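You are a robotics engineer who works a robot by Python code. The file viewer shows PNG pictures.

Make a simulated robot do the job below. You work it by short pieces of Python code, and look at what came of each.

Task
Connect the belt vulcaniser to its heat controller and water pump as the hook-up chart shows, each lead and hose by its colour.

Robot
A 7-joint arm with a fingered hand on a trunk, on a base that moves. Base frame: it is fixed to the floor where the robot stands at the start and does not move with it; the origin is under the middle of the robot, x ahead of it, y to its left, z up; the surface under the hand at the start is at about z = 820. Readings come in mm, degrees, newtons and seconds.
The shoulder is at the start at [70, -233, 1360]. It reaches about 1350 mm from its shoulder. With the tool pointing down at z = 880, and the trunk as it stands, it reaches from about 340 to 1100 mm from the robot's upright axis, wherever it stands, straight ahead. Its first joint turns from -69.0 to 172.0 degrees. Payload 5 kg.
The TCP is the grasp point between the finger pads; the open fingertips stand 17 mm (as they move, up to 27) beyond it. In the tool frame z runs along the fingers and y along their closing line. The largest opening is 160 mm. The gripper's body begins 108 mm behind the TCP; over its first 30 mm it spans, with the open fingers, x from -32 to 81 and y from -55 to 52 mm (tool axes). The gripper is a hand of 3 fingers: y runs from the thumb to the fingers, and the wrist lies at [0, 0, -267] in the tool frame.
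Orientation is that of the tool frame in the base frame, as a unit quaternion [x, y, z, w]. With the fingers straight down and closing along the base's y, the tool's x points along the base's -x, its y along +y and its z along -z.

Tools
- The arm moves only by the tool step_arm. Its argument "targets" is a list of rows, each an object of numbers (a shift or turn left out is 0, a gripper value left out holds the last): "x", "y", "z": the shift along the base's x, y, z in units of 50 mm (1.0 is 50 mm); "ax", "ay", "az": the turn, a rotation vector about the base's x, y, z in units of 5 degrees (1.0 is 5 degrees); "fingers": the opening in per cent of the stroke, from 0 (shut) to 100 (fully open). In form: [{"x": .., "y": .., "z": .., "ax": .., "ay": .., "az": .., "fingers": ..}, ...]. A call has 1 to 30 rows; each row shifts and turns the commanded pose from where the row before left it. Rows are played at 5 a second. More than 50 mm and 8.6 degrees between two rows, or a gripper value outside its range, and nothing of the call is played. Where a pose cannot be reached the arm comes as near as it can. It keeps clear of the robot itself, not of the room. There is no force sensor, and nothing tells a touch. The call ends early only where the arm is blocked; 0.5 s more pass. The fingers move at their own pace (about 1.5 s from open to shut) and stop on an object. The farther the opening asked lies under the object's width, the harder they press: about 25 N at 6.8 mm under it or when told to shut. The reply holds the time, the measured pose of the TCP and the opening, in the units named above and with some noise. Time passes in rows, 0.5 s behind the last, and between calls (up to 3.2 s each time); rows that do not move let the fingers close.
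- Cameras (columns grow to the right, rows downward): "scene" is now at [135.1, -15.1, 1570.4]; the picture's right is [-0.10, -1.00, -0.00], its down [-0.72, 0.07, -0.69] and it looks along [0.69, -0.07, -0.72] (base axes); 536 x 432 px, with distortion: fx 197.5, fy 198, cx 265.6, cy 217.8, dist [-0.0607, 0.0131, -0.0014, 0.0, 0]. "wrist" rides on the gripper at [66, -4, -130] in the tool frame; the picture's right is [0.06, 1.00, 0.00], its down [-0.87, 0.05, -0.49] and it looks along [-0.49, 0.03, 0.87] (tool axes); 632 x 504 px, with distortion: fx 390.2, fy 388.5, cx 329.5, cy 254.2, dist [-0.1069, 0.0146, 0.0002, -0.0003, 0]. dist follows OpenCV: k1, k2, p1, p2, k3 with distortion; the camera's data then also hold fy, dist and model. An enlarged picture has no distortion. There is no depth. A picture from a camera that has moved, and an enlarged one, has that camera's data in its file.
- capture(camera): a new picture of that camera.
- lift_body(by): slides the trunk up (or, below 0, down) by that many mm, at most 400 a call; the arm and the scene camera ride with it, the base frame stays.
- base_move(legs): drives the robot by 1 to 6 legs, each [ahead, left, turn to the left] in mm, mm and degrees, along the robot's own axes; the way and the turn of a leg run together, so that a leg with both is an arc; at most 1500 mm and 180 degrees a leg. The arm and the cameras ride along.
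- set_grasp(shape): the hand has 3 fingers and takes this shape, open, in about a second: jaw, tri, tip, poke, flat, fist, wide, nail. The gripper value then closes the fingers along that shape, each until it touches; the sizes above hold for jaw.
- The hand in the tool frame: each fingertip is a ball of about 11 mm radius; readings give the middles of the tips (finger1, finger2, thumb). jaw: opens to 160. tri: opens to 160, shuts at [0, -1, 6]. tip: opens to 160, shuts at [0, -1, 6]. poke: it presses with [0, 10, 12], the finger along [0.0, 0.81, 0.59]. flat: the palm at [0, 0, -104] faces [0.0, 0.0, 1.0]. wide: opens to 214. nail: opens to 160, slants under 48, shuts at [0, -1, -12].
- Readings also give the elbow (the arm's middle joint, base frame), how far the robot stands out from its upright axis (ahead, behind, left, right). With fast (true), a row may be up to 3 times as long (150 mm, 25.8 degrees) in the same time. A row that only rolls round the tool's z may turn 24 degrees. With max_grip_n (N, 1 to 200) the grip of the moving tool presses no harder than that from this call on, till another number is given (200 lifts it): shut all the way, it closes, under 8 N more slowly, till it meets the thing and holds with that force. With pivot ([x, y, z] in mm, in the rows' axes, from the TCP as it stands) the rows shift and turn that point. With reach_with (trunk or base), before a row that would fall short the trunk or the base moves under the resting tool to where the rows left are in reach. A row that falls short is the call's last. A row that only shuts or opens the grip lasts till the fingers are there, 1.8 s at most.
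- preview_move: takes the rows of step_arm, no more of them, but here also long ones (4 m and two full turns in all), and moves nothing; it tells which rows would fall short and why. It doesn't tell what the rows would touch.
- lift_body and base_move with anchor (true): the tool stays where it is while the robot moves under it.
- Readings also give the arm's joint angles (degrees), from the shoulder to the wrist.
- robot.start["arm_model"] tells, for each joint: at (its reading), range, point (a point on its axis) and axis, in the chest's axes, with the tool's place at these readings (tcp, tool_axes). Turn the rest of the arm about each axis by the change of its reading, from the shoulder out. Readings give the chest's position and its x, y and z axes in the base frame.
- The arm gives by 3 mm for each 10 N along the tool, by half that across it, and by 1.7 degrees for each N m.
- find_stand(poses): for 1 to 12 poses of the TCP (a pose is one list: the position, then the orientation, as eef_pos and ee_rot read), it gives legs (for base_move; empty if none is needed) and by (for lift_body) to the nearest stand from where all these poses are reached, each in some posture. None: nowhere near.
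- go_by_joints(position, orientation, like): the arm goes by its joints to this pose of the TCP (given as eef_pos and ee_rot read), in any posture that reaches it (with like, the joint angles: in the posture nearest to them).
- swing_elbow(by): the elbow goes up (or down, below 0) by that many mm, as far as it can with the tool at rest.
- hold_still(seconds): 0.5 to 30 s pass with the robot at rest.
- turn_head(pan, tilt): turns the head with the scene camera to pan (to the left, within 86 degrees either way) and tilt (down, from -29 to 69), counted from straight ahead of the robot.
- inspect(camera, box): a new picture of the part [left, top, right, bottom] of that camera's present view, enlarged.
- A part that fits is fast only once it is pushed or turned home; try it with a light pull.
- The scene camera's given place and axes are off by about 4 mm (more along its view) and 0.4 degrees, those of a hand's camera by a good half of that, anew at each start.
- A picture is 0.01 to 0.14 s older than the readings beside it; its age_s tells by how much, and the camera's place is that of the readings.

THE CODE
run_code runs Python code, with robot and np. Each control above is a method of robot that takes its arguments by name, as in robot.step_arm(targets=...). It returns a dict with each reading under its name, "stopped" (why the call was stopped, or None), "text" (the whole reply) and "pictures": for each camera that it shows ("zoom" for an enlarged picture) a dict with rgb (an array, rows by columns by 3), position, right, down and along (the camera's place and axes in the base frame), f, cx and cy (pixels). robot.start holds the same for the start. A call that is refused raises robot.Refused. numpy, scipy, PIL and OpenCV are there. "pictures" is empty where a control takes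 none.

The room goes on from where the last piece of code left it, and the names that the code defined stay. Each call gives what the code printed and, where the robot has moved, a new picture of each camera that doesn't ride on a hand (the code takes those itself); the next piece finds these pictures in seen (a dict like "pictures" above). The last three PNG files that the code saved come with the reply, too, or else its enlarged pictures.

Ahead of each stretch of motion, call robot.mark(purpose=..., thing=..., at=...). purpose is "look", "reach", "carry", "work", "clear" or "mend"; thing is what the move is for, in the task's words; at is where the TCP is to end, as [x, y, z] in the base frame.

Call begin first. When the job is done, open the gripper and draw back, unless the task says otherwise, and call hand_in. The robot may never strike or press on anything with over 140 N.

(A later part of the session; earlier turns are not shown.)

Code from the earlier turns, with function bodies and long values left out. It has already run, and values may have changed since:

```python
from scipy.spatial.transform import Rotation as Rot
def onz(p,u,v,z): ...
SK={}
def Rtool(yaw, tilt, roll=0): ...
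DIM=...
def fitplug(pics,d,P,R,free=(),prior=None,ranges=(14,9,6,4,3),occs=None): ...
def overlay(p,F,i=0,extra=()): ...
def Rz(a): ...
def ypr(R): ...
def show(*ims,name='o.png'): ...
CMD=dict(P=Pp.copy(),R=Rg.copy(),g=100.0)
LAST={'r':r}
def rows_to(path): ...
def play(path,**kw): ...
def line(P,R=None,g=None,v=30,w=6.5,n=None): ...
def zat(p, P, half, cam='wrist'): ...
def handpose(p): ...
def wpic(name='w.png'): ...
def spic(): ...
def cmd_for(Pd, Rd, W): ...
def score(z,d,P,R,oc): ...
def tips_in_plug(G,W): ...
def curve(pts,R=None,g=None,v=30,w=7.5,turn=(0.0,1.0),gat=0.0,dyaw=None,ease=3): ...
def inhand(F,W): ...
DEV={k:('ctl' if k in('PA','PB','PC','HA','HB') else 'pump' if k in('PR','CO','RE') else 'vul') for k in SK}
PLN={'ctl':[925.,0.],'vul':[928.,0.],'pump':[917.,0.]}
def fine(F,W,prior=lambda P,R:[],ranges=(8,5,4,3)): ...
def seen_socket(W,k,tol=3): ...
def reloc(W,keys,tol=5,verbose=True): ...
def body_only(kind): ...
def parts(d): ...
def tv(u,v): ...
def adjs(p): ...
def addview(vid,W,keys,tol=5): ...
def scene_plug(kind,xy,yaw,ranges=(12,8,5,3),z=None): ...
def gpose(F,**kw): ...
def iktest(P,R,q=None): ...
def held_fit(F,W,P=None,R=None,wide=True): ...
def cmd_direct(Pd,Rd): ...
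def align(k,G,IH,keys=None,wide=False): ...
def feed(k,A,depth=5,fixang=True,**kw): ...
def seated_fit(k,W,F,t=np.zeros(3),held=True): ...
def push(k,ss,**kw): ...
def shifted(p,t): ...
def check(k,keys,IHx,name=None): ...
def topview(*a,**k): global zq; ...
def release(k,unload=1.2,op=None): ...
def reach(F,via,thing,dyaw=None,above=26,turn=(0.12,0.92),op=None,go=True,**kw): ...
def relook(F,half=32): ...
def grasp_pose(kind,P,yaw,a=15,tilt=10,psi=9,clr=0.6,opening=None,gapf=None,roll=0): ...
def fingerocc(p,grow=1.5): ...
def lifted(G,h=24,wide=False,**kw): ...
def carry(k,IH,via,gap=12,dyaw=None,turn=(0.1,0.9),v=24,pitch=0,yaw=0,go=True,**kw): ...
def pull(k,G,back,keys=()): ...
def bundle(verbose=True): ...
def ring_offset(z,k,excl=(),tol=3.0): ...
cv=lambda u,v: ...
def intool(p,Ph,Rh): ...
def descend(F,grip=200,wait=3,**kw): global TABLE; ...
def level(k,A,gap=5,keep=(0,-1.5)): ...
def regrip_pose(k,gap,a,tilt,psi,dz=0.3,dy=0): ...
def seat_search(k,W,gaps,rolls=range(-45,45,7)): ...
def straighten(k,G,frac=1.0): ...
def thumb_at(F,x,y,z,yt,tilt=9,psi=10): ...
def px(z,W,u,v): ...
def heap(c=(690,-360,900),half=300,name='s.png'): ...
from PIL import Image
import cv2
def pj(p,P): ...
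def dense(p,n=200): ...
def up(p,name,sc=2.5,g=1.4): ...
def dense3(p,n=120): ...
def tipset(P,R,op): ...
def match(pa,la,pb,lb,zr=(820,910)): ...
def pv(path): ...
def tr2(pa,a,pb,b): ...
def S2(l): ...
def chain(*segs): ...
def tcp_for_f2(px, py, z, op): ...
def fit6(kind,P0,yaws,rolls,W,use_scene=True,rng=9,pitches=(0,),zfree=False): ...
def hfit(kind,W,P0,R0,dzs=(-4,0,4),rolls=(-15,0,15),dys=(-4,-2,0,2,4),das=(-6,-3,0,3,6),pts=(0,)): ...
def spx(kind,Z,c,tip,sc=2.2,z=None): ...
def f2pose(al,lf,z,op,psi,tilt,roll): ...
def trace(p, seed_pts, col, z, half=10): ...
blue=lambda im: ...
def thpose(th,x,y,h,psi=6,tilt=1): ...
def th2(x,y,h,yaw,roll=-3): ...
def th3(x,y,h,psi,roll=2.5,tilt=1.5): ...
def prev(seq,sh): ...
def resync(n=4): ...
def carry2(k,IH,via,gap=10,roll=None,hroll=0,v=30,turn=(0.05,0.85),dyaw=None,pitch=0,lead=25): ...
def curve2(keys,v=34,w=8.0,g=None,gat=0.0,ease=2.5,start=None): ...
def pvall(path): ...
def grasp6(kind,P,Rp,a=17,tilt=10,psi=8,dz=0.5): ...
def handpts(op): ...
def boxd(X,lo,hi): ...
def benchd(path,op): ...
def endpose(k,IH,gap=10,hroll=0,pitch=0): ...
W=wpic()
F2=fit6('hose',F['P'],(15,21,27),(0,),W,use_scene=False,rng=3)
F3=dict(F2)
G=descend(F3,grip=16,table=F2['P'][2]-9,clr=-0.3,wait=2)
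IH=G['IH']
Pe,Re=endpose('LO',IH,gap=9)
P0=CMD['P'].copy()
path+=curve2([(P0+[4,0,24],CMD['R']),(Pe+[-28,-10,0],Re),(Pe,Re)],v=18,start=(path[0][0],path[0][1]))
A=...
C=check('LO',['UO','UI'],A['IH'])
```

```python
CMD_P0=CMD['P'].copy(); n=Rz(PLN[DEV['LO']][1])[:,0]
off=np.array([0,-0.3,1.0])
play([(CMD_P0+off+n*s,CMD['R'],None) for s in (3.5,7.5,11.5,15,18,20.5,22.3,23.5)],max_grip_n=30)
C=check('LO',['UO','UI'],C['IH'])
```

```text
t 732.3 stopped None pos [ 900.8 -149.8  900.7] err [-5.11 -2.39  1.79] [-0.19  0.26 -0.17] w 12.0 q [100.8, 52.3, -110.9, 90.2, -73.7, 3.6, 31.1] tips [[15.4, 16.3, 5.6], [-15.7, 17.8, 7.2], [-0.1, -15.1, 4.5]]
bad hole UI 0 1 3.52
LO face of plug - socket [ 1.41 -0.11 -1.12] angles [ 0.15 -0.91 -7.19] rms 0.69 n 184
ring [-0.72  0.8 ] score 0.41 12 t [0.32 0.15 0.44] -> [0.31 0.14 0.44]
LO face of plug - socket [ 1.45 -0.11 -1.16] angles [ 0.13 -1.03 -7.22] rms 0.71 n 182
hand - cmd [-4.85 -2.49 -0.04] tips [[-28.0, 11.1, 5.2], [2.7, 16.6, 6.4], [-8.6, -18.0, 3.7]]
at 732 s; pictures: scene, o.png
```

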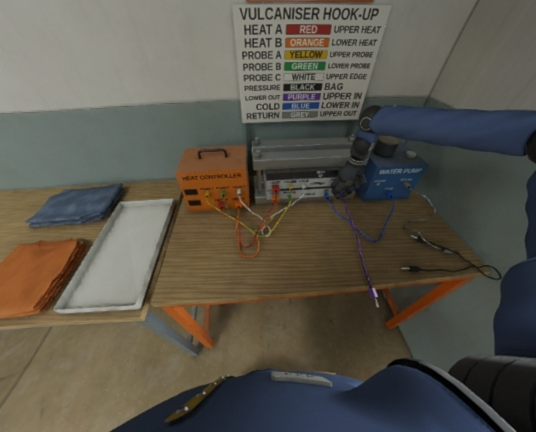

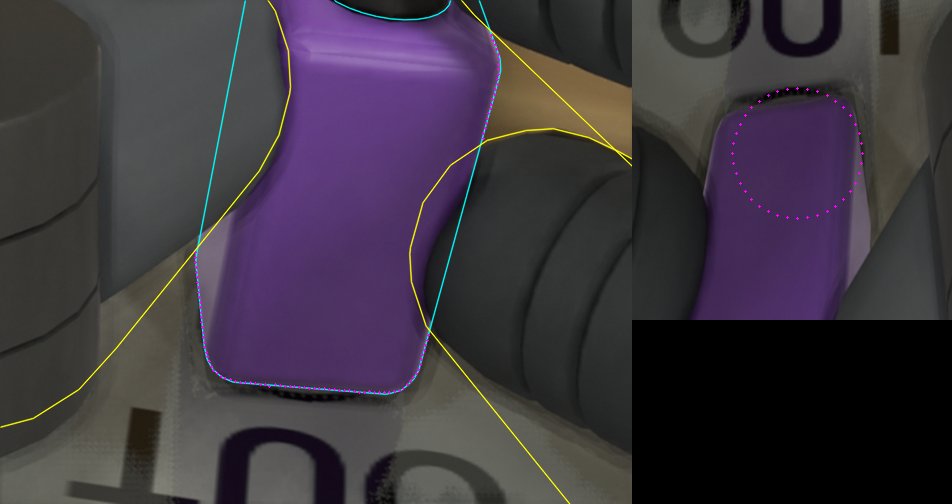

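```python
C2=pull('LO',C,6.6,keys=['UO'])
```

```text
t 732.9 stopped None pos [ 901.5 -150.2  899.6] err [ 2.19 -2.92  0.69] [-0.17  0.02 -0.16] w 12.0 q [100.9, 52.7, -110.7, 90.9, -73.6, 3.1, 31.4] tips [[15.0, 16.1, 5.6], [-15.7, 17.8, 7.2], [-0.1, -15.1, 4.5]]
LO face of plug - socket [ 1.99 -0.07 -1.39] angles [-0.12 -1.   -7.1 ] rms 0.81 n 181
ring [-0.72  1.2 ] score 0.39 12 t [-0.07  0.59 -0.1 ] -> [-0.07  0.58 -0.1 ]
LO face of plug - socket [ 2.01 -0.08 -1.39] angles [-0.11 -1.01 -7.15] rms 0.8 n 182
hand - cmd [ 1.87 -2.1  -0.54] tips [[-28.0, 11.2, 4.9], [2.2, 16.9, 6.2], [-9.0, -17.7, 3.6]]
at 733 s; pictures: scene, o.png
```

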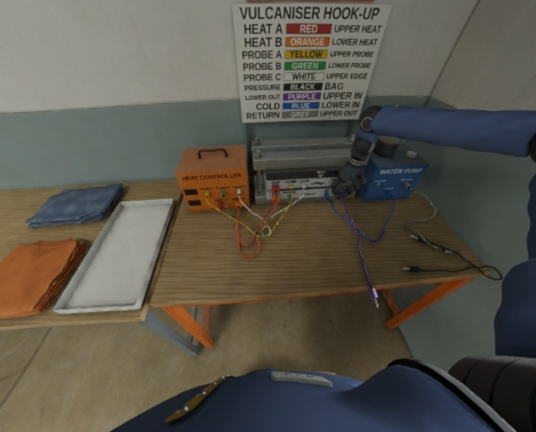

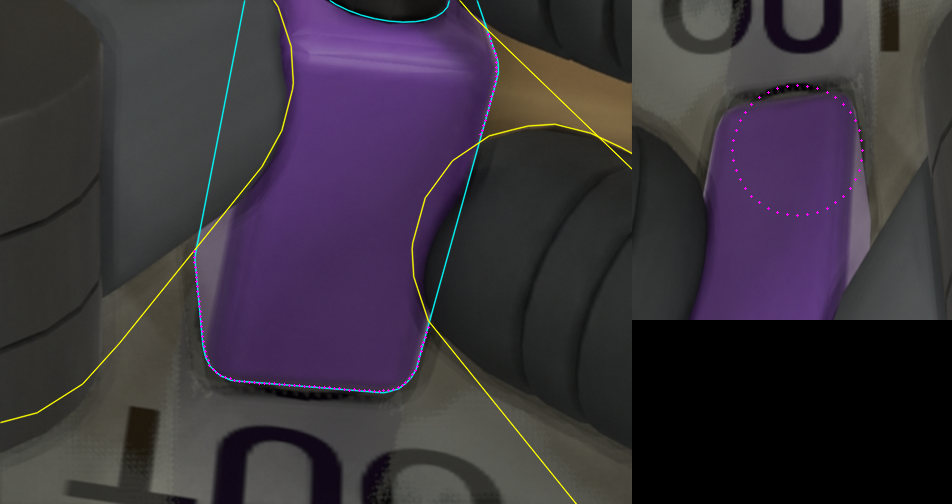

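```python
S=spic(); Image.fromarray(cv2.resize(S['rgb'],None,fx=2,fy=2,interpolation=cv2.INTER_CUBIC)).save('s.png')
Z=heap([470,-170,825],70,'h.png'); print(S['position'])
print(LAST['r']['text'][:1500])
```

```text
[ 206.3  286.1 1503.3]
time_s: 732.9
eef_pos: [901.5, -150.2, 899.6]
ee_rot: [-0.056, 0.997, 0.0, 0.044]
grip_width: 12.0
shape: tip
fingertips: [[15.0, 16.1, 5.6], [-15.7, 17.8, 7.2], [-0.1, -15.1, 4.5]]
joint angles: [100.9, 52.7, -110.7, 90.9, -73.6, 3.1, 31.4]
elbow: [502.3, -359.8, 1350.0]
joints allow a turn about the tool's z of: [140.0, -210.0]
trunk travel left (down, up): [-685.0, 255.0]
robot x, y, heading: [67.7, 297.7, -0.2]
stands out: [869.0, 280.0, 280.0, 760.0]
chest position: [75.0, 295.7, 1292.1]
chest axes: [[1.0, -0.0019, -0.0039], [0.002, 1.0, 0.0053], [0.0039, -0.0053, 1.0]]
head pan, tilt: [-5.7, 46.3]
at 733 s; pictures: s.png, h.png
```

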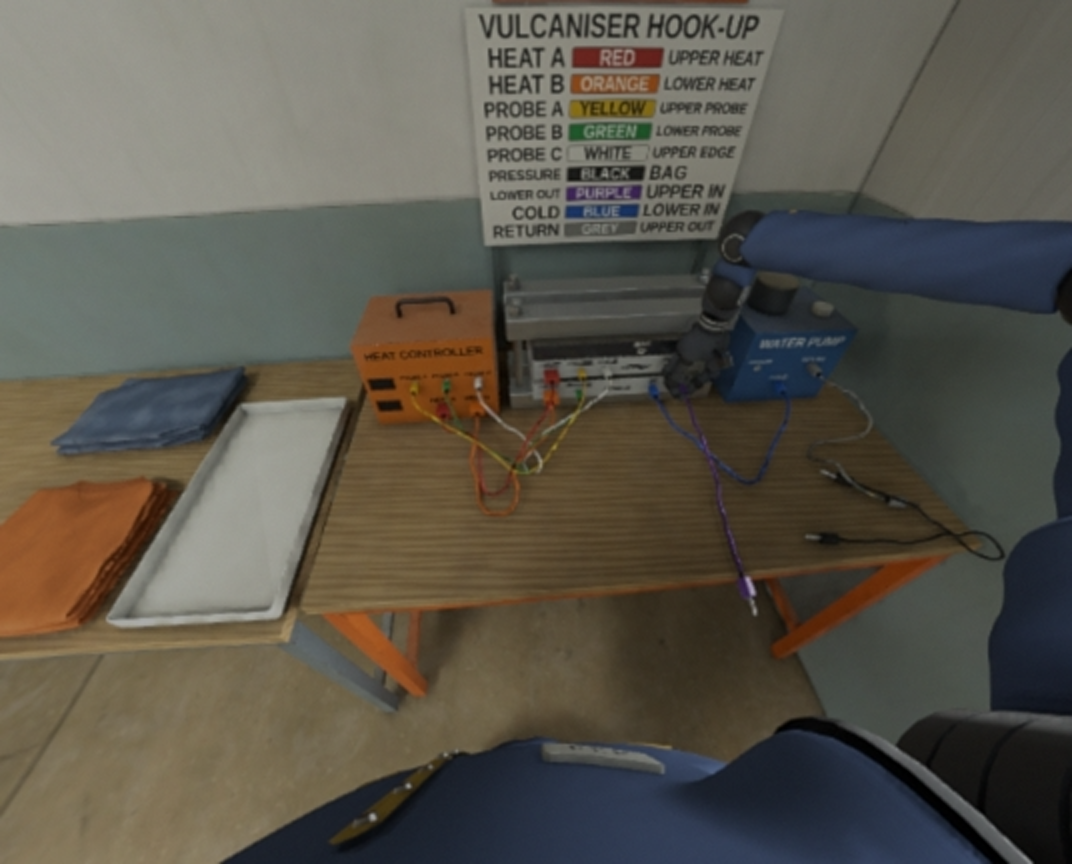

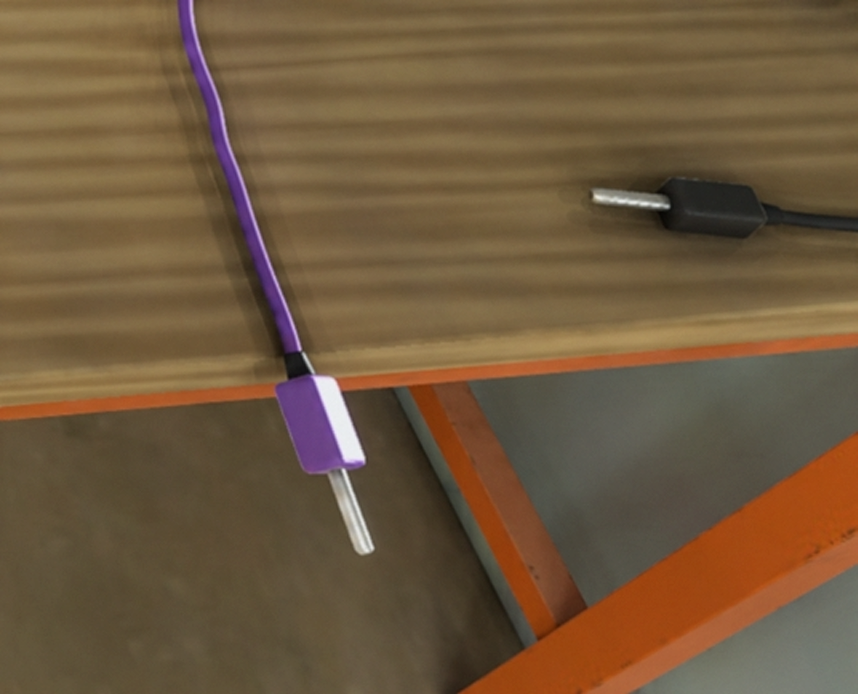

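```python
def sfit(kind,Z,c,tip,zs=(825,),rolls=range(-45,45,15),pitches=(-10,0,10,20),sc=1.6):
    d=DIM[kind]; out=[]
    for z0 in zs:
        a=np.ravel(onz(Z,c[0]/sc,c[1]/sc,z0)); cand=[]
        for pt in pitches:
            b=np.ravel(onz(Z,tip[0]/sc,tip[1]/sc,z0-47*np.sin(np.radians(pt)))); yw=np.degrees(np.arctan2(b[1]-a[1],b[0]-a[0]))
            for rl in rolls:
                R=Rot.from_euler('ZYX',[yw,pt,rl],degrees=True).as_matrix()
                for dx in(-2,0,2):
                    for dy in (-2,0,2): cand.append((score(Z,d,a+[dx,dy,0],R,[]),a+[dx,dy,0],R))
        cand.sort(key=lambda t:-t[0])
        for s_,P,R in cand[:5]:
            G=fitplug([Z],d,P,R,prior=lambda P_,R_:np.r_[(P_[2]-z0)*0.5],ranges=(8,5,3,2)); out.append((score(Z,d,G['P'],G['R'],[]),G))
    out.sort(key=lambda t:-t[0])
    for s_,G in out[:4]: print(round(s_,1),G['P'],ypr(G['R']),round(G['rms'],2))
    G=out[0][1]; G['kind']=kind; G['im']=overlay(Z,dict(d=G['d'],P=G['P'],R=G['R'])); Image.fromarray(cv2.resize(G['im'],None,fx=1.6,fy=1.6)).save('f.png'); return G
FP=sfit('hose',Z,(320,424),(366,553),zs=(820,828,836))
for u,v in [(0,404),(270,384),(500,364),(857,333)]: print(onz(Z,u/1.6,v/1.6,800),onz(Z,u/1.6,(v-26)/1.6,820))
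```

```text
10.0 [ 447.64 -112.37  827.73] [175.84   5.69 -30.9 ] 0.4
10.0 [ 447.66 -112.4   827.67] [175.88   5.76 -30.89] 0.4
10.0 [ 447.63 -112.36  827.72] [175.53   5.25 -30.74] 0.38
10.0 [ 447.52 -112.3   827.78] [175.41   5.02  -2.55] 0.44
[478.33  -4.31 800.  ] [480.89   0.16 820.  ]
[ 474.83 -116.83  800.  ] [ 477.52 -110.34  820.  ]
[ 473.  -214.6  800. ] [ 475.8  -206.37  820.  ]
[ 470.09 -369.1   800.  ] [ 473.05 -358.16  820.  ]
at 733 s; pictures: f.png
```

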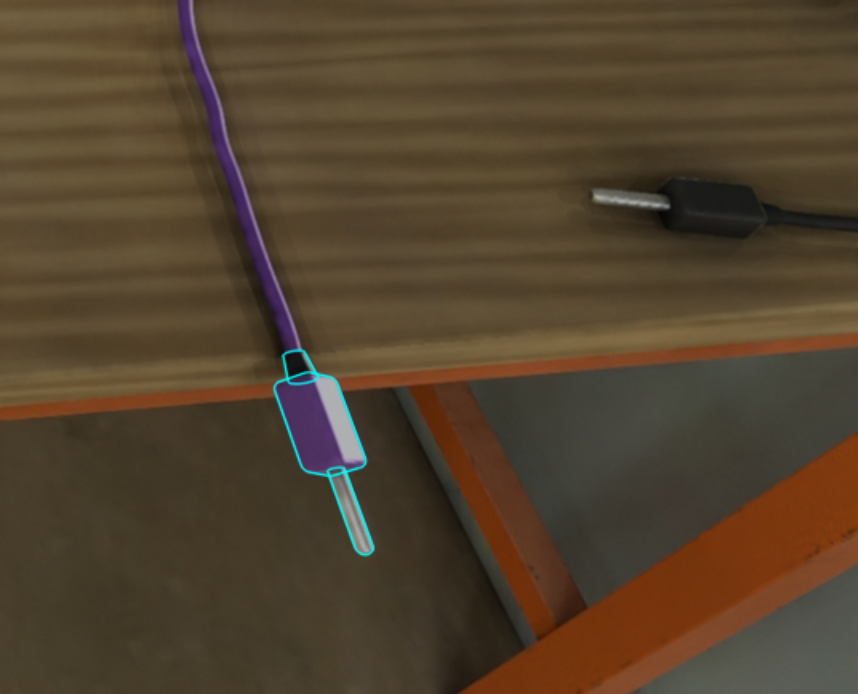

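```python
Pp=np.array([449.5,-109.3,822.5])
for r_ in (35,45,59):
  for tl in (5,10):
    Rp=Rot.from_euler('ZYX',[176,5.5,r_],degrees=True).as_matrix(); Pg,Rg=grasp6('hose',Pp,Rp,a=15,tilt=tl,psi=8,dz=0)
    H=handpts(28)@Rg.T+Pg; tips=np.array([[15,24,6],[-15,24,6],[0,-25,5]])@Rg.T+Pg
    print(r_,tl,Pg.round(),'wrist',(Pg+Rg@[0,0,-267]).round(),'bench',round(boxd(H,(477.5,-625,735),(1300,1500,820)),1),tips.round().tolist())
```

```text
35 5 [ 460. -106.  828.] wrist [ 473.   49. 1045.] bench 1.3 [[475.0, -129.0, 836.0], [445.0, -129.0, 838.0], [459.0, -88.0, 809.0]]
35 10 [ 460. -106.  828.] wrist [ 497.   48. 1043.] bench 0.0 [[475.0, -130.0, 835.0], [445.0, -128.0, 839.0], [459.0, -89.0, 809.0]]
45 5 [ 460. -105.  827.] wrist [ 479.   84. 1014.] bench 0.0 [[475.0, -127.0, 839.0], [445.0, -126.0, 841.0], [459.0, -91.0, 806.0]]
45 10 [ 461. -105.  827.] wrist [ 502.   83. 1012.] bench 0.0 [[475.0, -128.0, 838.0], [445.0, -125.0, 842.0], [459.0, -91.0, 806.0]]
59 5 [ 460. -105.  826.] wrist [486. 124. 962.] bench 0.0 [[475.0, -123.0, 842.0], [445.0, -121.0, 845.0], [459.0, -96.0, 802.0]]
59 10 [ 461. -105.  826.] wrist [510. 121. 960.] bench 0.0 [[475.0, -124.0, 842.0], [445.0, -120.0, 845.0], [459.0, -96.0, 802.0]]
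at 733 s; pictures: none, as the robot has not moved
```

```python
def benchpt(X):   # signed distance to the bench top slab, its edge as measured
    xe=477.5+0.021*(X[:,1]+110); dx=xe-X[:,0]; dz=X[:,2]-820
    return np.where((dx>0)&(dz>0),np.hypot(dx,dz),np.maximum(dx,dz))
for r_ in (30,38,45,59):
  for tl in (3,6):
    Rp=Rot.from_euler('ZYX',[176,5.5,r_],degrees=True).as_matrix(); Pg,Rg=grasp6('hose',Pp,Rp,a=15,tilt=tl,psi=8,dz=0)
    H=handpts(26)@Rg.T+Pg; d=benchpt(H); tips=np.array([[15,16,6],[-15,17,6],[0,-17,5]])@Rg.T+Pg
    print(r_,tl,'fingers',d[4:8].round(),'thumb',d[12:16].round(),'rest',d[16:].min().round(),'tips',(benchpt(tips)-11).round(1))
Rp=Rot.from_euler('ZYX',[176,5.5,42],degrees=True).as_matrix(); Pg,Rg=grasp6('hose',Pp,Rp,a=15,tilt=5,psi=8,dz=0)
print(ypr(Rg@Rtool(0,0).T))
Pv=Pg-Rg[:,2]*60
keys=[(CMD['P']+[0,0,26],CMD['R']),(CMD['P']+[-60,0,50],Rtool(20,5)),([700,-130,970],Rtool(90,5,10)),([540,-90,930],Rtool(165,3,32)),(Pv,Rg),(Pg,Rg)]
path=curve2(keys); pvall(path)
r=robot.preview_move(targets=rows_to([(a,b,None) for a,b,c in path[::-1][::2][::-1]])); print(r['text'][:900])
```

```text
30 3 fingers [ 15.  49.  84. 132.] thumb [ 3.  4. 11. 74.] rest 74.0 tips [ 0.1 23.   7.5]
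30 6 fingers [ 14.  48.  82. 130.] thumb [ 4.  3.  9. 73.] rest 72.0 tips [-0.5 23.3  7.5]
38 3 fingers [ 19.  53.  87. 129.] thumb [ 3.  4.  5. 58.] rest 58.0 tips [ 1.7 23.9  7.4]
38 6 fingers [ 18.  51.  86. 128.] thumb [ 4.  2.  2. 57.] rest 56.0 tips [ 1.1 24.2  7.4]
45 3 fingers [ 23.  55.  88. 125.] thumb [ 3.  3.  4. 43.] rest 43.0 tips [ 2.9 24.7  7.3]
45 6 fingers [ 22.  54.  87. 123.] thumb [ 4.  2.  1. 42.] rest 41.0 tips [ 2.4 24.9  7.3]
59 3 fingers [ 28.  58.  88. 110.] thumb [ 3.  2.  2. 12.] rest 11.0 tips [ 5.  25.9  7.2]
59 6 fingers [ 28.  57.  87. 109.] thumb [ 4.  1. -1. 11.] rest 10.0 tips [ 4.6 26.1  7.2]
[178.57  -3.57  42.39]
29 1 would fall short: row 29 (row 29: joint 3, 5 at its end (1 is at the shoulder); short by 7.0 mm and 0.0 degrees; the last pose is in reach with the trunk moved by 200.0 mm; with reach_with the robot looks for a place from which the rows are in reach)
would fall short: row 15 (row 15: joint 3, 5 at its end (1 is at the shoulder); short by 6.0 mm and 0.0 degrees; the last pose is in reach with the trunk moved by 200.0 mm; with reach_with the robot looks for a place from which the rows are in reach)
fingertips at the last pose, as now bent (base frame): [[476.0, -122.0, 835.0], [446.0, -124.0, 837.0], [461.0, -98.0, 816.0]]
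at 733 s; pictures: scene
```

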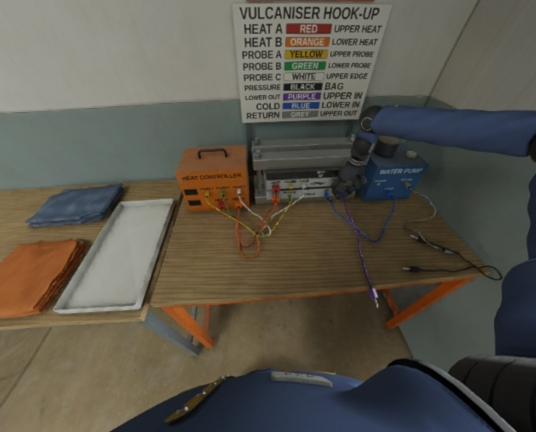

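```python
release('LO',unload=1.5,op=30)
P0=CMD['P'].copy()
path=curve([P0+[-2,0,22],P0+[-30,14,42],P0+[-62,26,48]],Rtool(8,8),v=24,turn=(.4,1))
play(path,max_grip_n=200)
W=wpic()
t,ims=reloc(W,['UO','UI'])
a=zat(W,SK['LO']-t-[12,0,0],30); b=zat(W,SK['LI']-t-[12,0,0],30); Image.fromarray(np.hstack([a['rgb'],b['rgb']])).save('z.png')
```

```text
t 734.2 stopped None pos [ 902.7 -148.2  898.9] err [ 1.89 -0.89 -0.01] [-0.04 -0.43  0.07] w 32.5 q [100.9, 52.7, -110.6, 91.0, -73.3, 3.0, 31.4] tips [[13.8, 26.1, 5.6], [-15.1, 25.9, 5.7], [-0.5, -28.6, 4.7]]
t 736.0 stopped None pos [ 840.4 -122.5  949. ] err [ 1.59 -1.19  2.09] [-0.17 -0.18 -0.42] w 31.7 q [107.6, 57.4, -113.3, 104.4, -73.4, 1.5, 38.3] tips [[13.8, 26.1, 5.6], [-15.1, 25.9, 5.7], [-0.3, -27.0, 4.4]]
reloc ['UO', 'UI'] [-1.17  1.1   1.35] res [0.07, 0.08] sd [0.22 0.04 0.16]
at 736 s; pictures: scene, w.png, z.png
```

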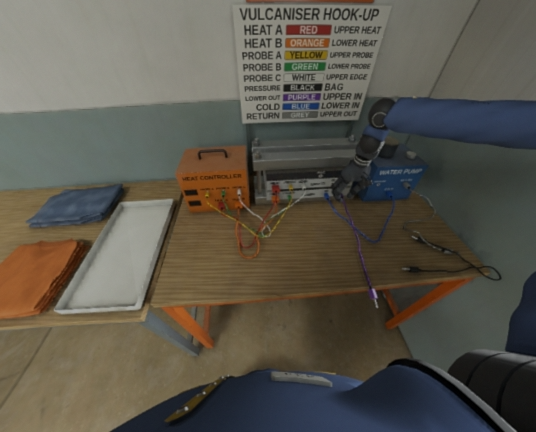

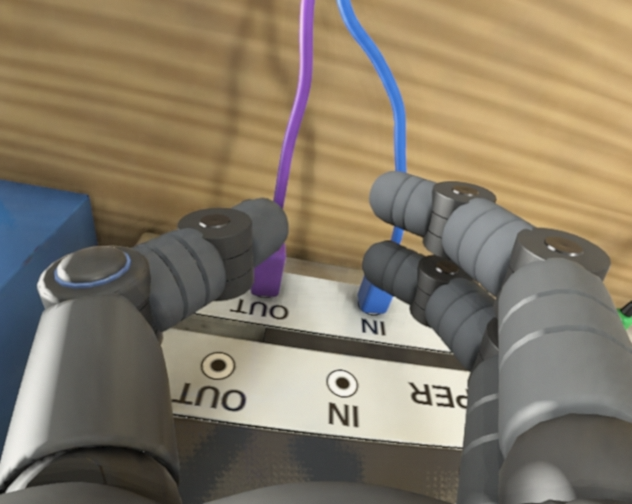

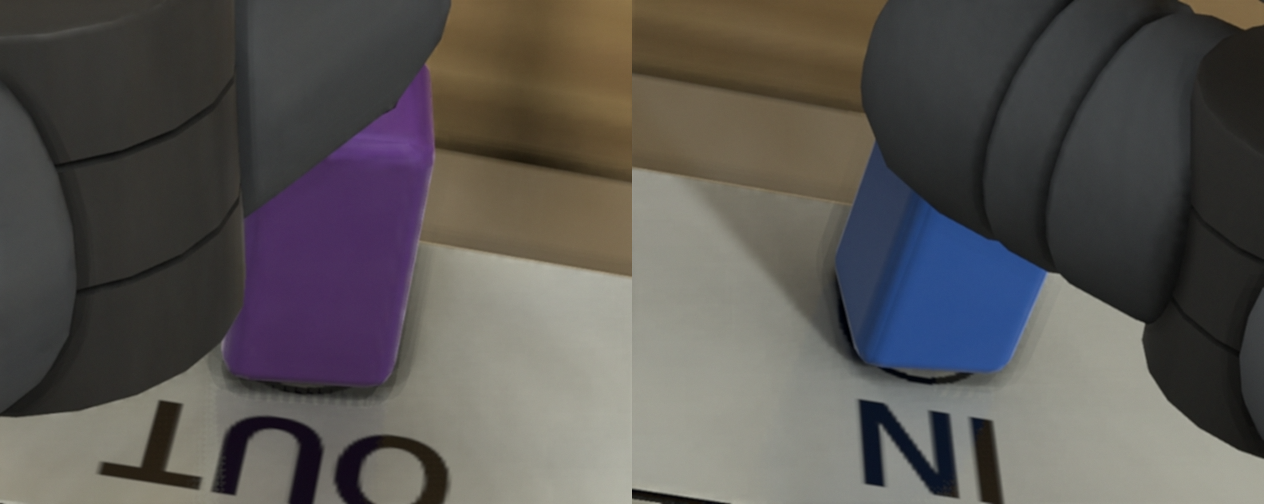

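```python
Rp=Rot.from_euler('ZYX',[176,5.5,45],degrees=True).as_matrix(); Pg,Rg=grasp6('hose',Pp,Rp,a=15,tilt=4,psi=8,dz=0)
robot.mark(purpose='reach',thing='free plug of the purple hose',at=Pg.tolist())
r=robot.lift_body(by=200); LAST['r']=r; CMD['P'][2]+=200; print(r['eef_pos'],r['chest position'],CMD['P'])
Pv=Pg-Rg[:,2]*42+[-3,0,0]
keys=[([690,-120,1050],Rtool(85,6,12)),([520,-80,930],Rtool(160,2,38)),(Pv,Rg)]
path=curve2(keys,g=28/1.6); ok=pvall(path+[(Pg,Rg,None)]); print(benchd(path,28))
```

```text
[840.3, -123.3, 1147.4] [75.6, 294.9, 1492.8] [ 838.81 -121.31 1146.91]
26 1 would fall short: row 25 (row 25: joint 3, 5 at its end (1 is at the shoulder); short by 10.0 mm and 3.0 degrees; no clear posture reaches the last pose from here; it does with the base 0.0 mm ahead and 100.0 to the left; it does with the tool turned by [15.0, 0.0, -1.0] degrees about the base axes;
[309, 303, 294, 284, 274, 263, 253, 242, 230, 219, 208, 197, 186, 175, 164, 152, 139, 126, 112, 96, 79, 56, 29, 9, 2]
at 739 s; pictures: scene
```

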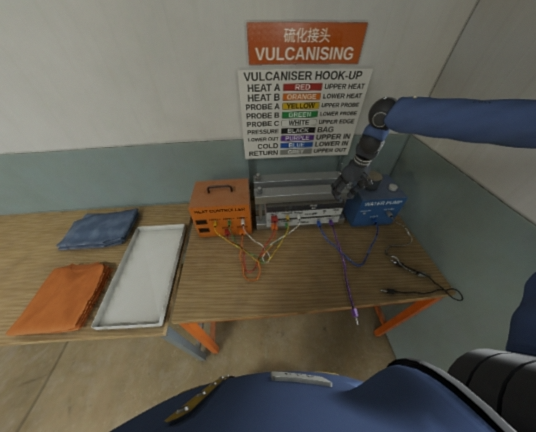

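```python
print([(j['range'],j['at']) for j in robot.start['arm_model']['joints']] if 'joints' in robot.start['arm_model'] else robot.start['arm_model'])
print(LAST['r']['joint angles'])
Z2=heap([450,-112,825],50,'h.png')
for r_ in (28,33,38,42):
    Rp=Rot.from_euler('ZYX',[176,5.5,r_],degrees=True).as_matrix(); Pg,Rg=grasp6('hose',Pp,Rp,a=15,tilt=4,psi=8,dz=0)
    Pv=Pg-Rg[:,2]*42+[-3,0,0]
    keys=[([690,-120,1050],Rtool(85,6,8)),([520,-85,930],Rtool(160,2,r_*.8)),(Pv,Rg)]
    path=curve2(keys,g=28/1.6); print(r_,end=' '); ok=pvall(path+[(Pg,Rg,None)])
```

```text
{'at': [-14.21, 142.3, 15.2, 126.8, -50.66, 34.24, 63.62], 'range': [[-66.0, 170.0], [-23.0, 147.0], [-147.0, 147.0], [2.0, 144.0], [-84.0, 84.0], [-115.0, 115.0], [-172.0, 172.0]], 'point': [[66.2, -139.2, 1.4], [66.2, -227.1, 1.7], [98.5, -329.6, 131.5], [210.8, -560.8, 431.3], [521.0, -349.6, 230.0], [568.9, -373.8, 152.5], [569.1, -374.3, 97.5]], 'axis': [[0.0, -1.0, 0.0045], [-0.9701, 0.0011, 0.2428], [0.1921, -0.6081, 0.7703], [-0.1111, 0.7664, 0.6327], [0.7379, -0.3629, 0.5691], [0.4445, 0.8958, -0.0051], [0.0047, -0.008, -1.0]], 'slides': [False, False, False, False, False, False, False], 'tcp': [570.1, -376.0, -114.2], 'tool_axes': [[-1.0, 0.0002, -0.0047], [0.0002, 1.0, -0.008], [0.0047, -0.008, -1.0]]}
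[108.2, 57.5, -113.9, 105.0, -72.9, 1.4, 38.7]
28 26 1 every row is in reach
33 26 1 every row is in reach
38 26 1 every row is in reach
42 26 1 every row is in reach
at 739 s; pictures: scene, h.png
```

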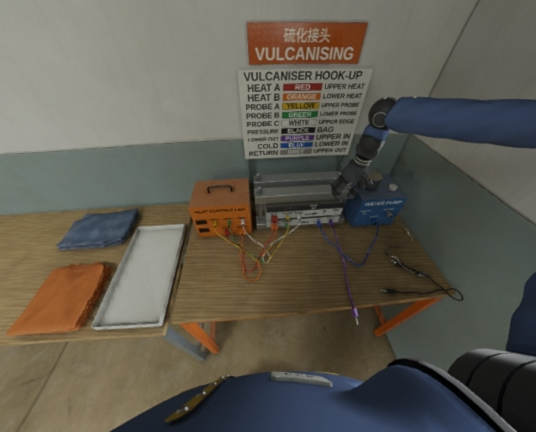

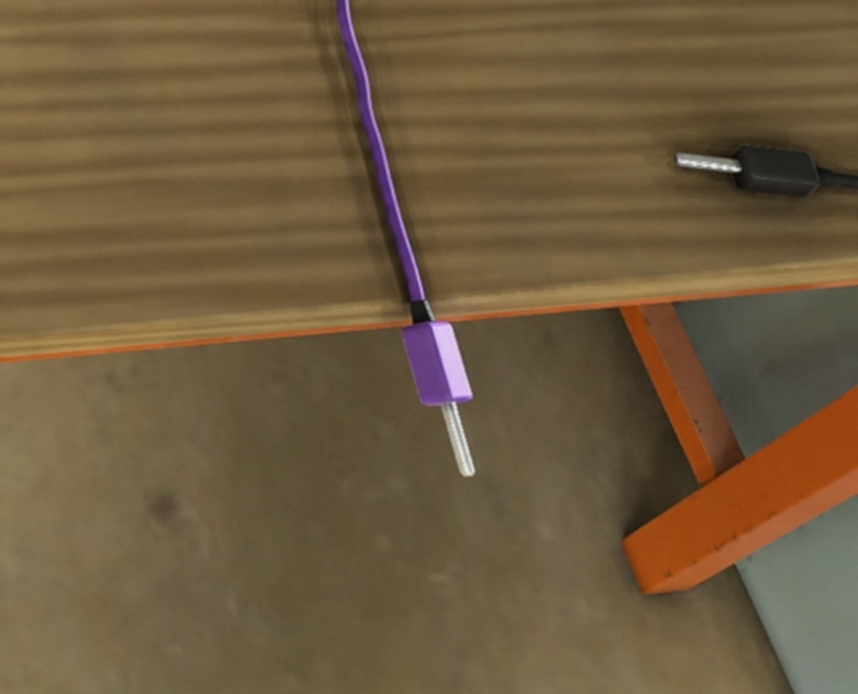

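```python
r_=40
Rp=Rot.from_euler('ZYX',[176,5.5,r_],degrees=True).as_matrix(); Pg,Rg=grasp6('hose',Pp,Rp,a=15,tilt=4,psi=8,dz=0)
Pv=Pg-Rg[:,2]*38+[-4,0,4]
keys=[([690,-120,1050],Rtool(85,6,8)),([515,-85,930],Rtool(160,2,r_*.8)),(Pv,Rg)]
path=curve2(keys,g=28/1.6); print(benchd(path,28)[-5:])
if pvall(path):
    play(path)
    W=wpic(); F=fit6('hose',Pp,(172,176,180),(50,60),W,use_scene=True,rng=6,pitches=(0,8),zfree=True); print(tips_in_plug(F,W).round(1))
```

```text
[82, 61, 34, 15, 8]
25 1 every row is in reach
t 744.8 stopped None pos [460.  -84.4 862.8] err [ 2.36 -3.4   2.27] [ 0.1   0.12 -0.45] w 29.8 q [84.8, 19.8, -146.8, 126.0, -83.4, -22.2, -66.3] tips [[15.2, 24.0, 6.4], [-14.5, 23.9, 6.3], [0.1, -25.8, 4.5]]
fit6 [ 451.15 -118.2   816.27] [179.58  12.87  61.82] rms 0.69 score 8.6
[[-34.1  36.2  34.8]
 [ -5.6  43.1  39. ]
 [-11.5  -4.9  57.5]]
at 745 s; pictures: scene, w.png, o.png
```

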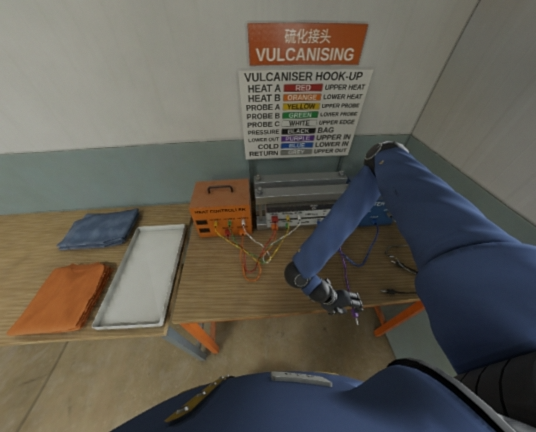

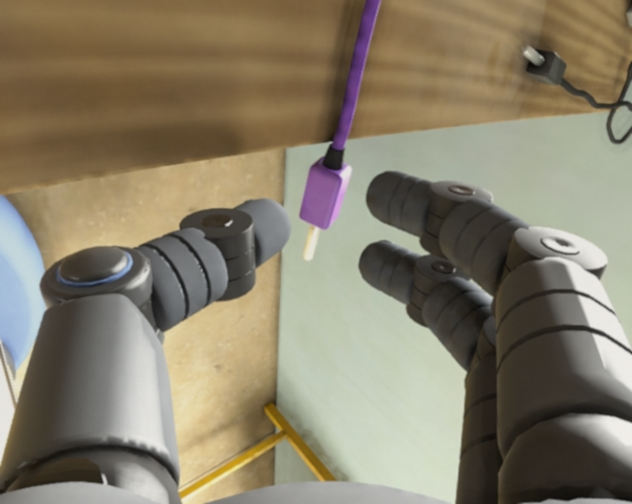

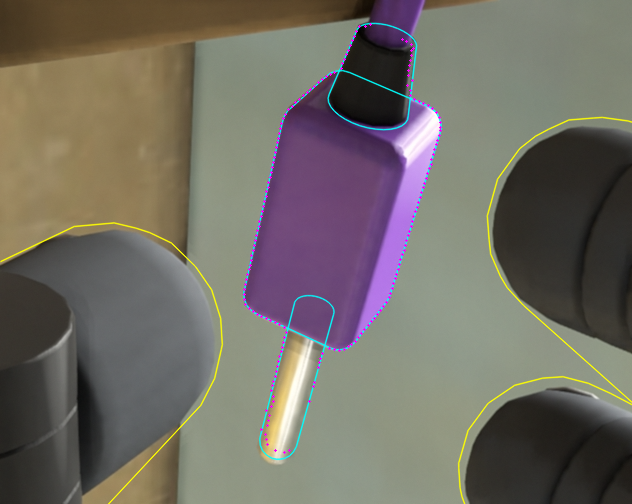

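```python
F=fine(F,W,ranges=(14,10,6,4,3)); show(F['im'])
e=[np.ravel(onz(W,u,v,819.8)) for u,v in [(100,178),(285,146),(350,139),(480,124)]]; print(np.round(e,1))
print(handpose(W)[0]-CMD['P'])
z=zat(W,F['P'],70); Image.fromarray(z['rgb']).save('z.png')
```

```text
fine hose P [ 451.14 -118.25  816.21] ypr [178.29  11.73  61.92] rms 0.46 n 410
[[ 481.   -14.7  819.8]
 [ 481.1  -89.9  819.8]
 [ 479.7 -128.8  819.8]
 [ 477.3 -254.   819.8]]
[ 0.73 -1.05  0.61]
at 745 s; pictures: o.png, z.png
```

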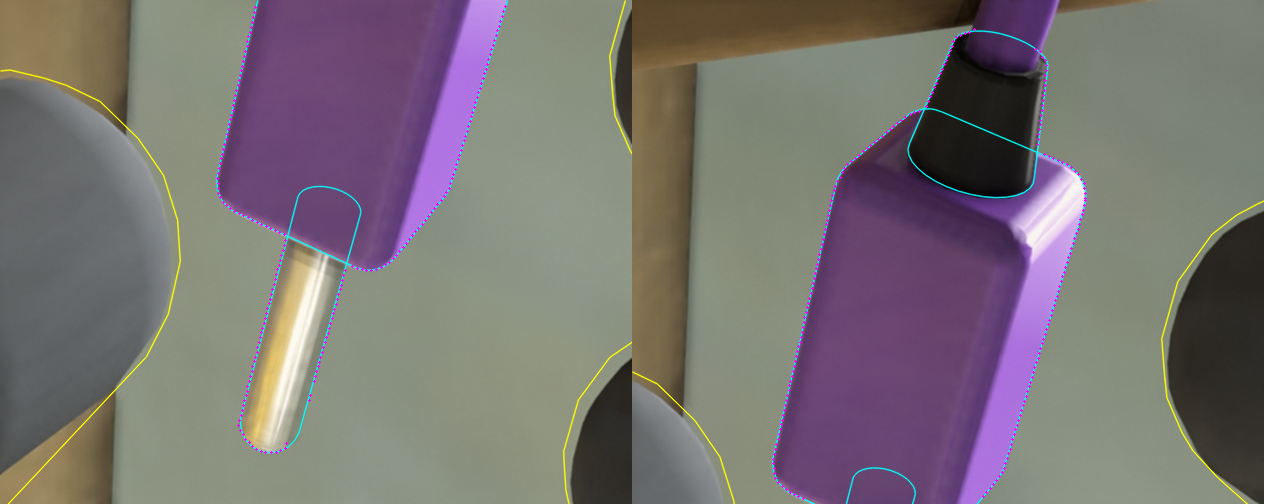

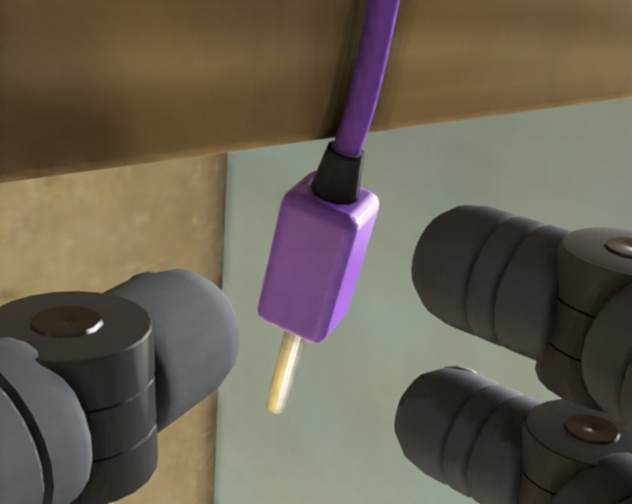

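```python
def benchpt(X):
    xe=480+0.021*(X[:,1]+110); dx=xe-X[:,0]; dz=X[:,2]-820
    return np.where((dx>0)&(dz>0),np.hypot(dx,dz),np.maximum(dx,dz))
y_,p_,_=ypr(F['R'])
for r_ in (41,44,48,52):
  for tl in (5,8):
    Rp=Rot.from_euler('ZYX',[y_,p_,r_],degrees=True).as_matrix(); Pg,Rg=grasp6('hose',F['P'],Rp,a=14.5,tilt=tl,psi=8,dz=0.5)
    H=handpts(28)@Rg.T+Pg; d=benchpt(H); tips=np.array([[15,16,6],[-15,17,6],[0,-17,5],[15,24,6]])@Rg.T+Pg
    print(r_,tl,'thumb',d[12:16].round(),'rest',d[16:].min().round(),'tips',(benchpt(tips)-11).round(1),end=' ')
    Pc,Rc=cmd_for(Pg,Rg,W); pv(line(Pc,Rg,n=4))
```

```text
41 5 thumb [ 3.  4.  6. 48.] rest 48.0 tips [-0.7 24.2  8.1  4.3] would fall short: row 2, 4 (row 2: joint 3, 5 at its end (1 is at the shoulder); short by 12.0 mm and 2.0 degrees; the last pose is in reach with the trunk moved by 50.0 mm; with reach_with the robot looks for a place from which the rows are in reach)
41 8 thumb [ 3.  3.  3. 47.] rest 47.0 tips [-1.2 24.4  8.1  3.8] every row is in reach
44 5 thumb [ 2.  4.  5. 41.] rest 42.0 tips [-0.2 24.5  7.9  5.2] would fall short: row 2, 4 (row 2: joint 3, 5 at its end (1 is at the shoulder); short by 13.0 mm and 3.0 degrees; the last pose is in reach with the trunk moved by 50.0 mm; with reach_with the robot looks for a place from which the rows are in reach)
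44 8 thumb [ 3.  3.  2. 40.] rest 41.0 tips [-0.6 24.7  8.   4.7] would fall short: row 2, 4 (row 2: joint 3, 5 at its end (1 is at the shoulder); short by 6.0 mm and 2.0 degrees; no clear posture reaches the last pose from here; it does with the base 71.0 mm ahead and 71.0 to the left; it does with the tool turned by [15.0,
48 5 thumb [ 2.  3.  4. 33.] rest 34.0 tips [ 0.5 24.8  7.8  6.2] would fall short: row 1, 2, 3, 4 (row 1: joint 3, 5 at its end (1 is at the shoulder); short by 6.0 mm and 2.0 degrees; no clear posture reaches the last pose from here; it does with the base 71.0 mm ahead and 71.0 to the left; it does with the tool turned by 
48 8 thumb [ 2.  2.  1. 32.] rest 32.0 tips [ 0.  25.1  7.8  5.7] would fall short: row 2, 3, 4 (row 2: joint 3, 5 at its end (1 is at the shoulder); short by 13.0 mm and 3.0 degrees; no clear posture reaches the last pose from here; it does with the base 0.0 mm ahead and 100.0 to the left; it does with the tool turned by [1
52 5 thumb [ 2.  2.  3. 24.] rest 25.0 tips [ 1.1 25.2  7.6  7.2] would fall short: row 1, 2, 3, 4 (row 1: joint 3, 5 at its end (1 is at the shoulder); short by 6.0 mm and 3.0 degrees; no clear posture reaches the last pose from here; it does with the base -71.0 mm ahead and -71.0 to the left and the trunk moved by -300.0; 
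52 8 thumb [ 2.  1. -0. 23.] rest 24.0 tips [ 0.7 25.4  7.6  6.8] would fall short: row 1, 2, 3, 4 (row 1: joint 3, 5 at its end (1 is at the shoulder); short by 6.0 mm and 2.0 degrees; no clear posture reaches the last pose from here; it does with the base -71.0 mm ahead and -71.0 to the left and the trunk moved by -300.0;
at 745 s; pictures: scene
```

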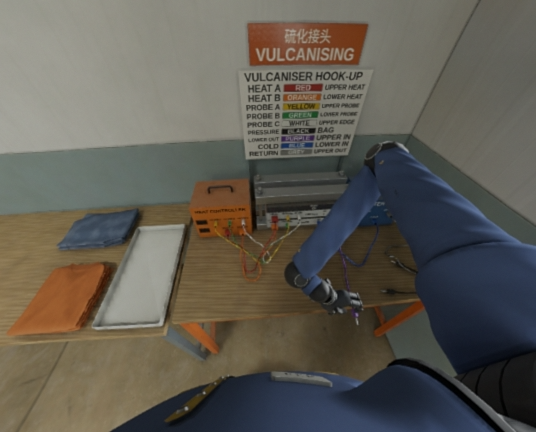

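```python
Rp=Rot.from_euler('ZYX',[y_,p_,39.5],degrees=True).as_matrix(); Pg,Rg=grasp6('hose',F['P'],Rp,a=14.5,tilt=7.5,psi=8,dz=0.5)
Pc,Rc=cmd_for(Pg,Rg,W); Pc=Pc-Rg[:,1]*1.5
P0=CMD['P'].copy(); d=Pc-P0; ax=Rg[:,2]; da=ax*(d@ax); dl=d-da
rs=line(Pc,Rg,n=3)
path=[(P0+dl*min(1,s*1.8)+da*s,rs[min(i,2)][1],None) for i,s in enumerate((.15,.42,.7,.9,1))]
if pv(path):
    play(path)
    W=wpic(); F2=fine(F,W,ranges=(14,10,6,4,3)); print(tips_in_plug(F2,W).round(1)); show(F2['im'])
    Ph,Rh=handpose(W); Rp2=Rot.from_euler('ZYX',list(ypr(F2['R'])[:2])+[39.5],degrees=True).as_matrix(); print(((np.array(LAST['r']['fingertips'])@Rh.T+Ph-F2['P'])@Rp2).round(1))
```

```text
every row is in reach
t 746.5 stopped None pos [ 462.3 -112.6  822. ] err [ 2.36 -0.98  0.86] [ 0.67  0.5  -0.6 ] w 29.8 q [80.8, 24.3, -146.9, 122.5, -83.9, -30.0, -67.6] tips [[15.2, 24.0, 6.4], [-14.5, 23.9, 6.3], [0.1, -25.8, 4.5]]
fine hose P [ 451.58 -118.88  815.65] ypr [178.37  11.77  62.12] rms 0.5 n 427
[[-28.   16.7  -9.5]
 [  1.1  21.9  -6.9]
 [ -6.8 -25.3  13. ]]
[[-28.   19.   -2.4]
 [  1.1  22.9   2.1]
 [ -6.8 -28.3   2.2]]
at 747 s; pictures: scene, w.png, o.png
```

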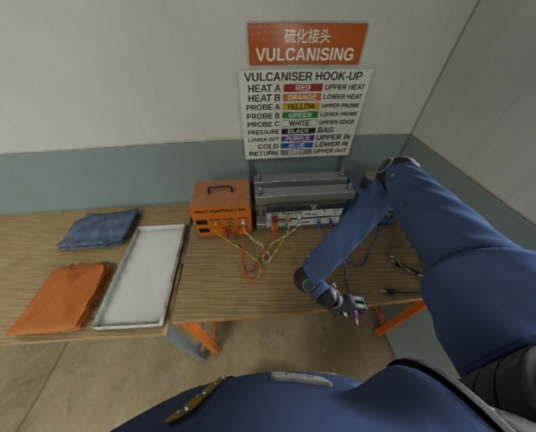

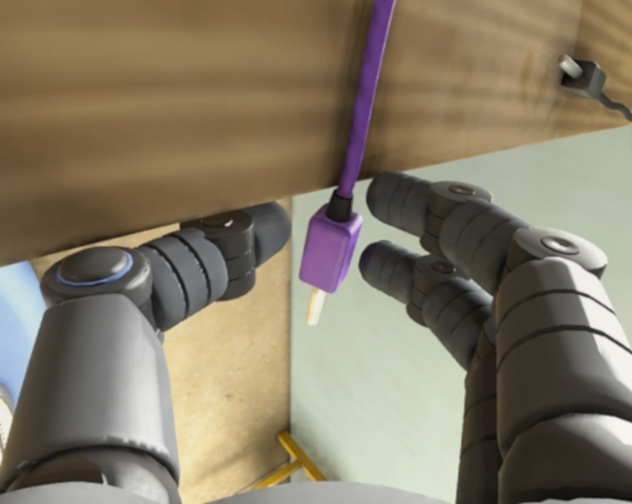

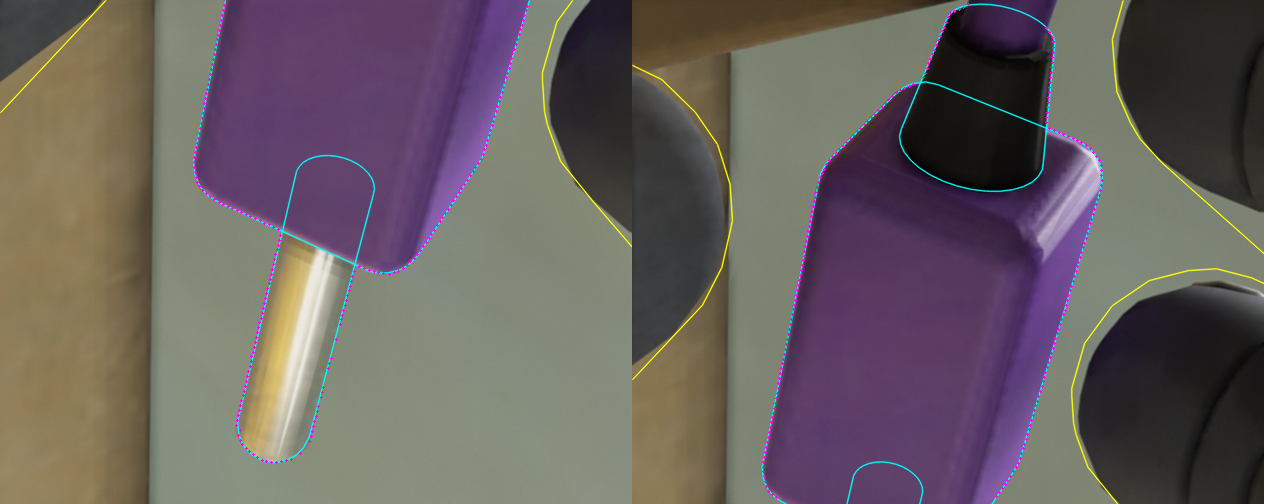

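```python
Pc=CMD['P']+Rp2@[0.8,2.2,-1.2]
play([(Pc,CMD['R'],None),(Pc,CMD['R'],0),(Pc,CMD['R'],None),(Pc,CMD['R'],None)],max_grip_n=16)
W=wpic(); R0=Rot.from_euler('ZYX',list(ypr(F2['R'])[:2])+[50],degrees=True).as_matrix()
G=hfit('hose',W,F2['P'],R0,dzs=(-3,0,3),rolls=(-12,0,12),das=(-6,0,6))
```

```text
t 748.2 stopped None pos [ 462.3 -115.7  823.4] err [ 3.3  -1.64  1.95] [ 0.41  0.36 -0.67] w 15.7 q [80.8, 24.4, -147.0, 122.6, -84.1, -30.2, -67.5] tips [[15.3, 18.1, 5.8], [-15.5, 17.0, 6.4], [0.3, -17.2, 3.8]]
fine hose P [ 453.19 -116.73  818.14] ypr [178.43  16.25  49.24] rms 0.87 n 288
tips [[-26.6, 12.6, -8.3], [3.3, 17.9, -3.5], [-6.3, -18.1, 2.6]]
at 748 s; pictures: scene, w.png, o.png
```

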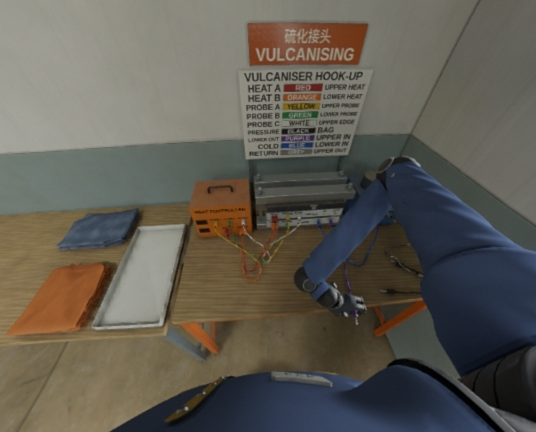

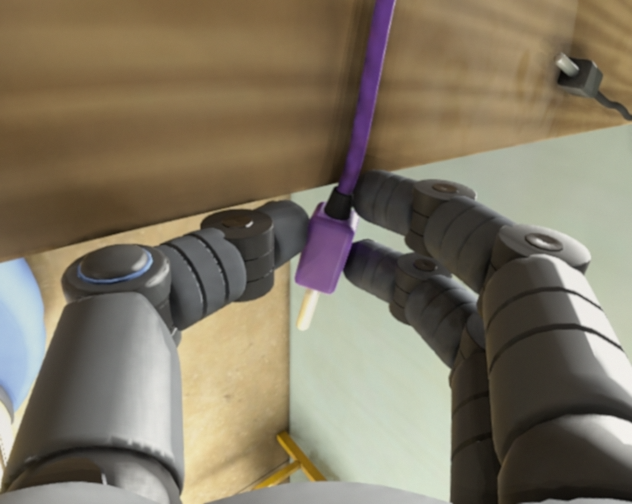

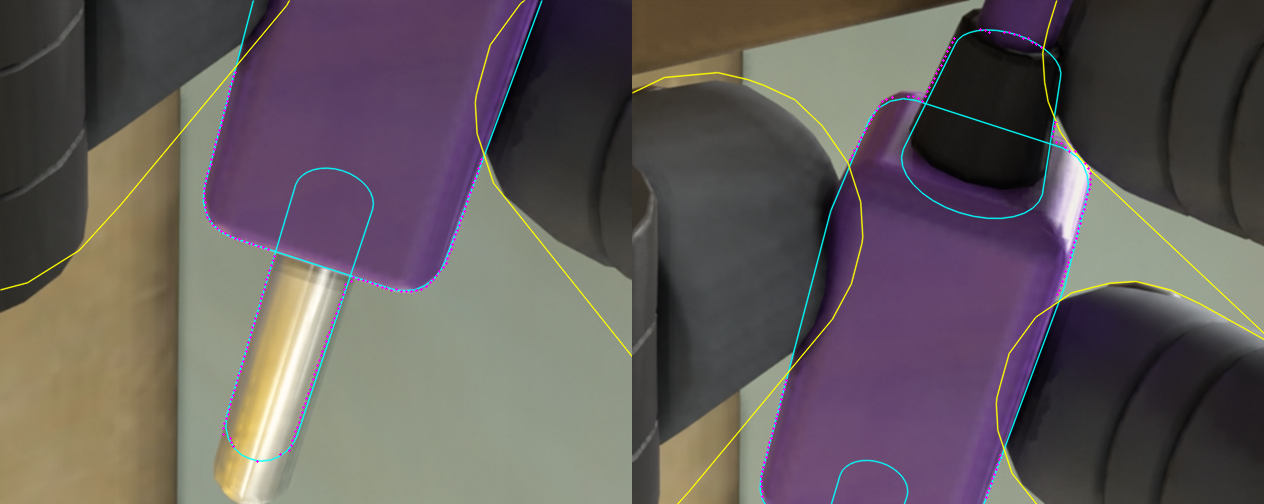

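```python
def refit(G,W,pts=(-10,-6,-3,0,4),rolls=(-6,0,6),dzs=(0,)):
    kind=G['kind']; d=DIM[kind]; zs=[zat(W,G['P']+G['R']@[d['L']/2+d['Lp']*.35,0,0],28),zat(W,G['P']+G['R']@[-d['L']/4,0,0],26)]; ocs=[fingerocc(z,0.3) for z in zs]; out=[]
    for pt in pts:
      for rl in rolls:
       for dz in dzs:
        R=G['R']@Rot.from_euler('YX',[pt,rl],degrees=True).as_matrix(); H=fitplug(zs,d,G['P']+G['R']@[0,0,dz],R,ranges=(16,10,6,4,3),occs=ocs)
        out.append((sum(score(z,d,H['P'],H['R'],o) for z,o in zip(zs,ocs)),H))
    out.sort(key=lambda t:-t[0]); print([(round(s,1),round(h['rms'],2)) for s,h in out[:5]])
    H=out[0][1]; H.update(kind=kind,z=zs[0],W=W,im=np.hstack([overlay(z,H,i,ocs[i]) for i,z in enumerate(zs)])); H['IH']=inhand(H,W)
    print('refit',H['P'],ypr(H['R']),'tips',tips_in_plug(H,W).round(1).tolist()); show(H['im']); return H
G=refit(G,W)
```

```text
[(np.float32(10.9), 0.69), (np.float32(10.9), 0.69), (np.float32(10.9), 0.69), (np.float32(10.9), 0.69), (np.float32(10.9), 0.69)]
refit [ 453.33 -117.47  817.61] [172.84  10.73  49.24] tips [[-27.3, 12.7, -4.0], [3.1, 17.8, -3.4], [-5.9, -18.0, 4.8]]
at 748 s; pictures: o.png
```

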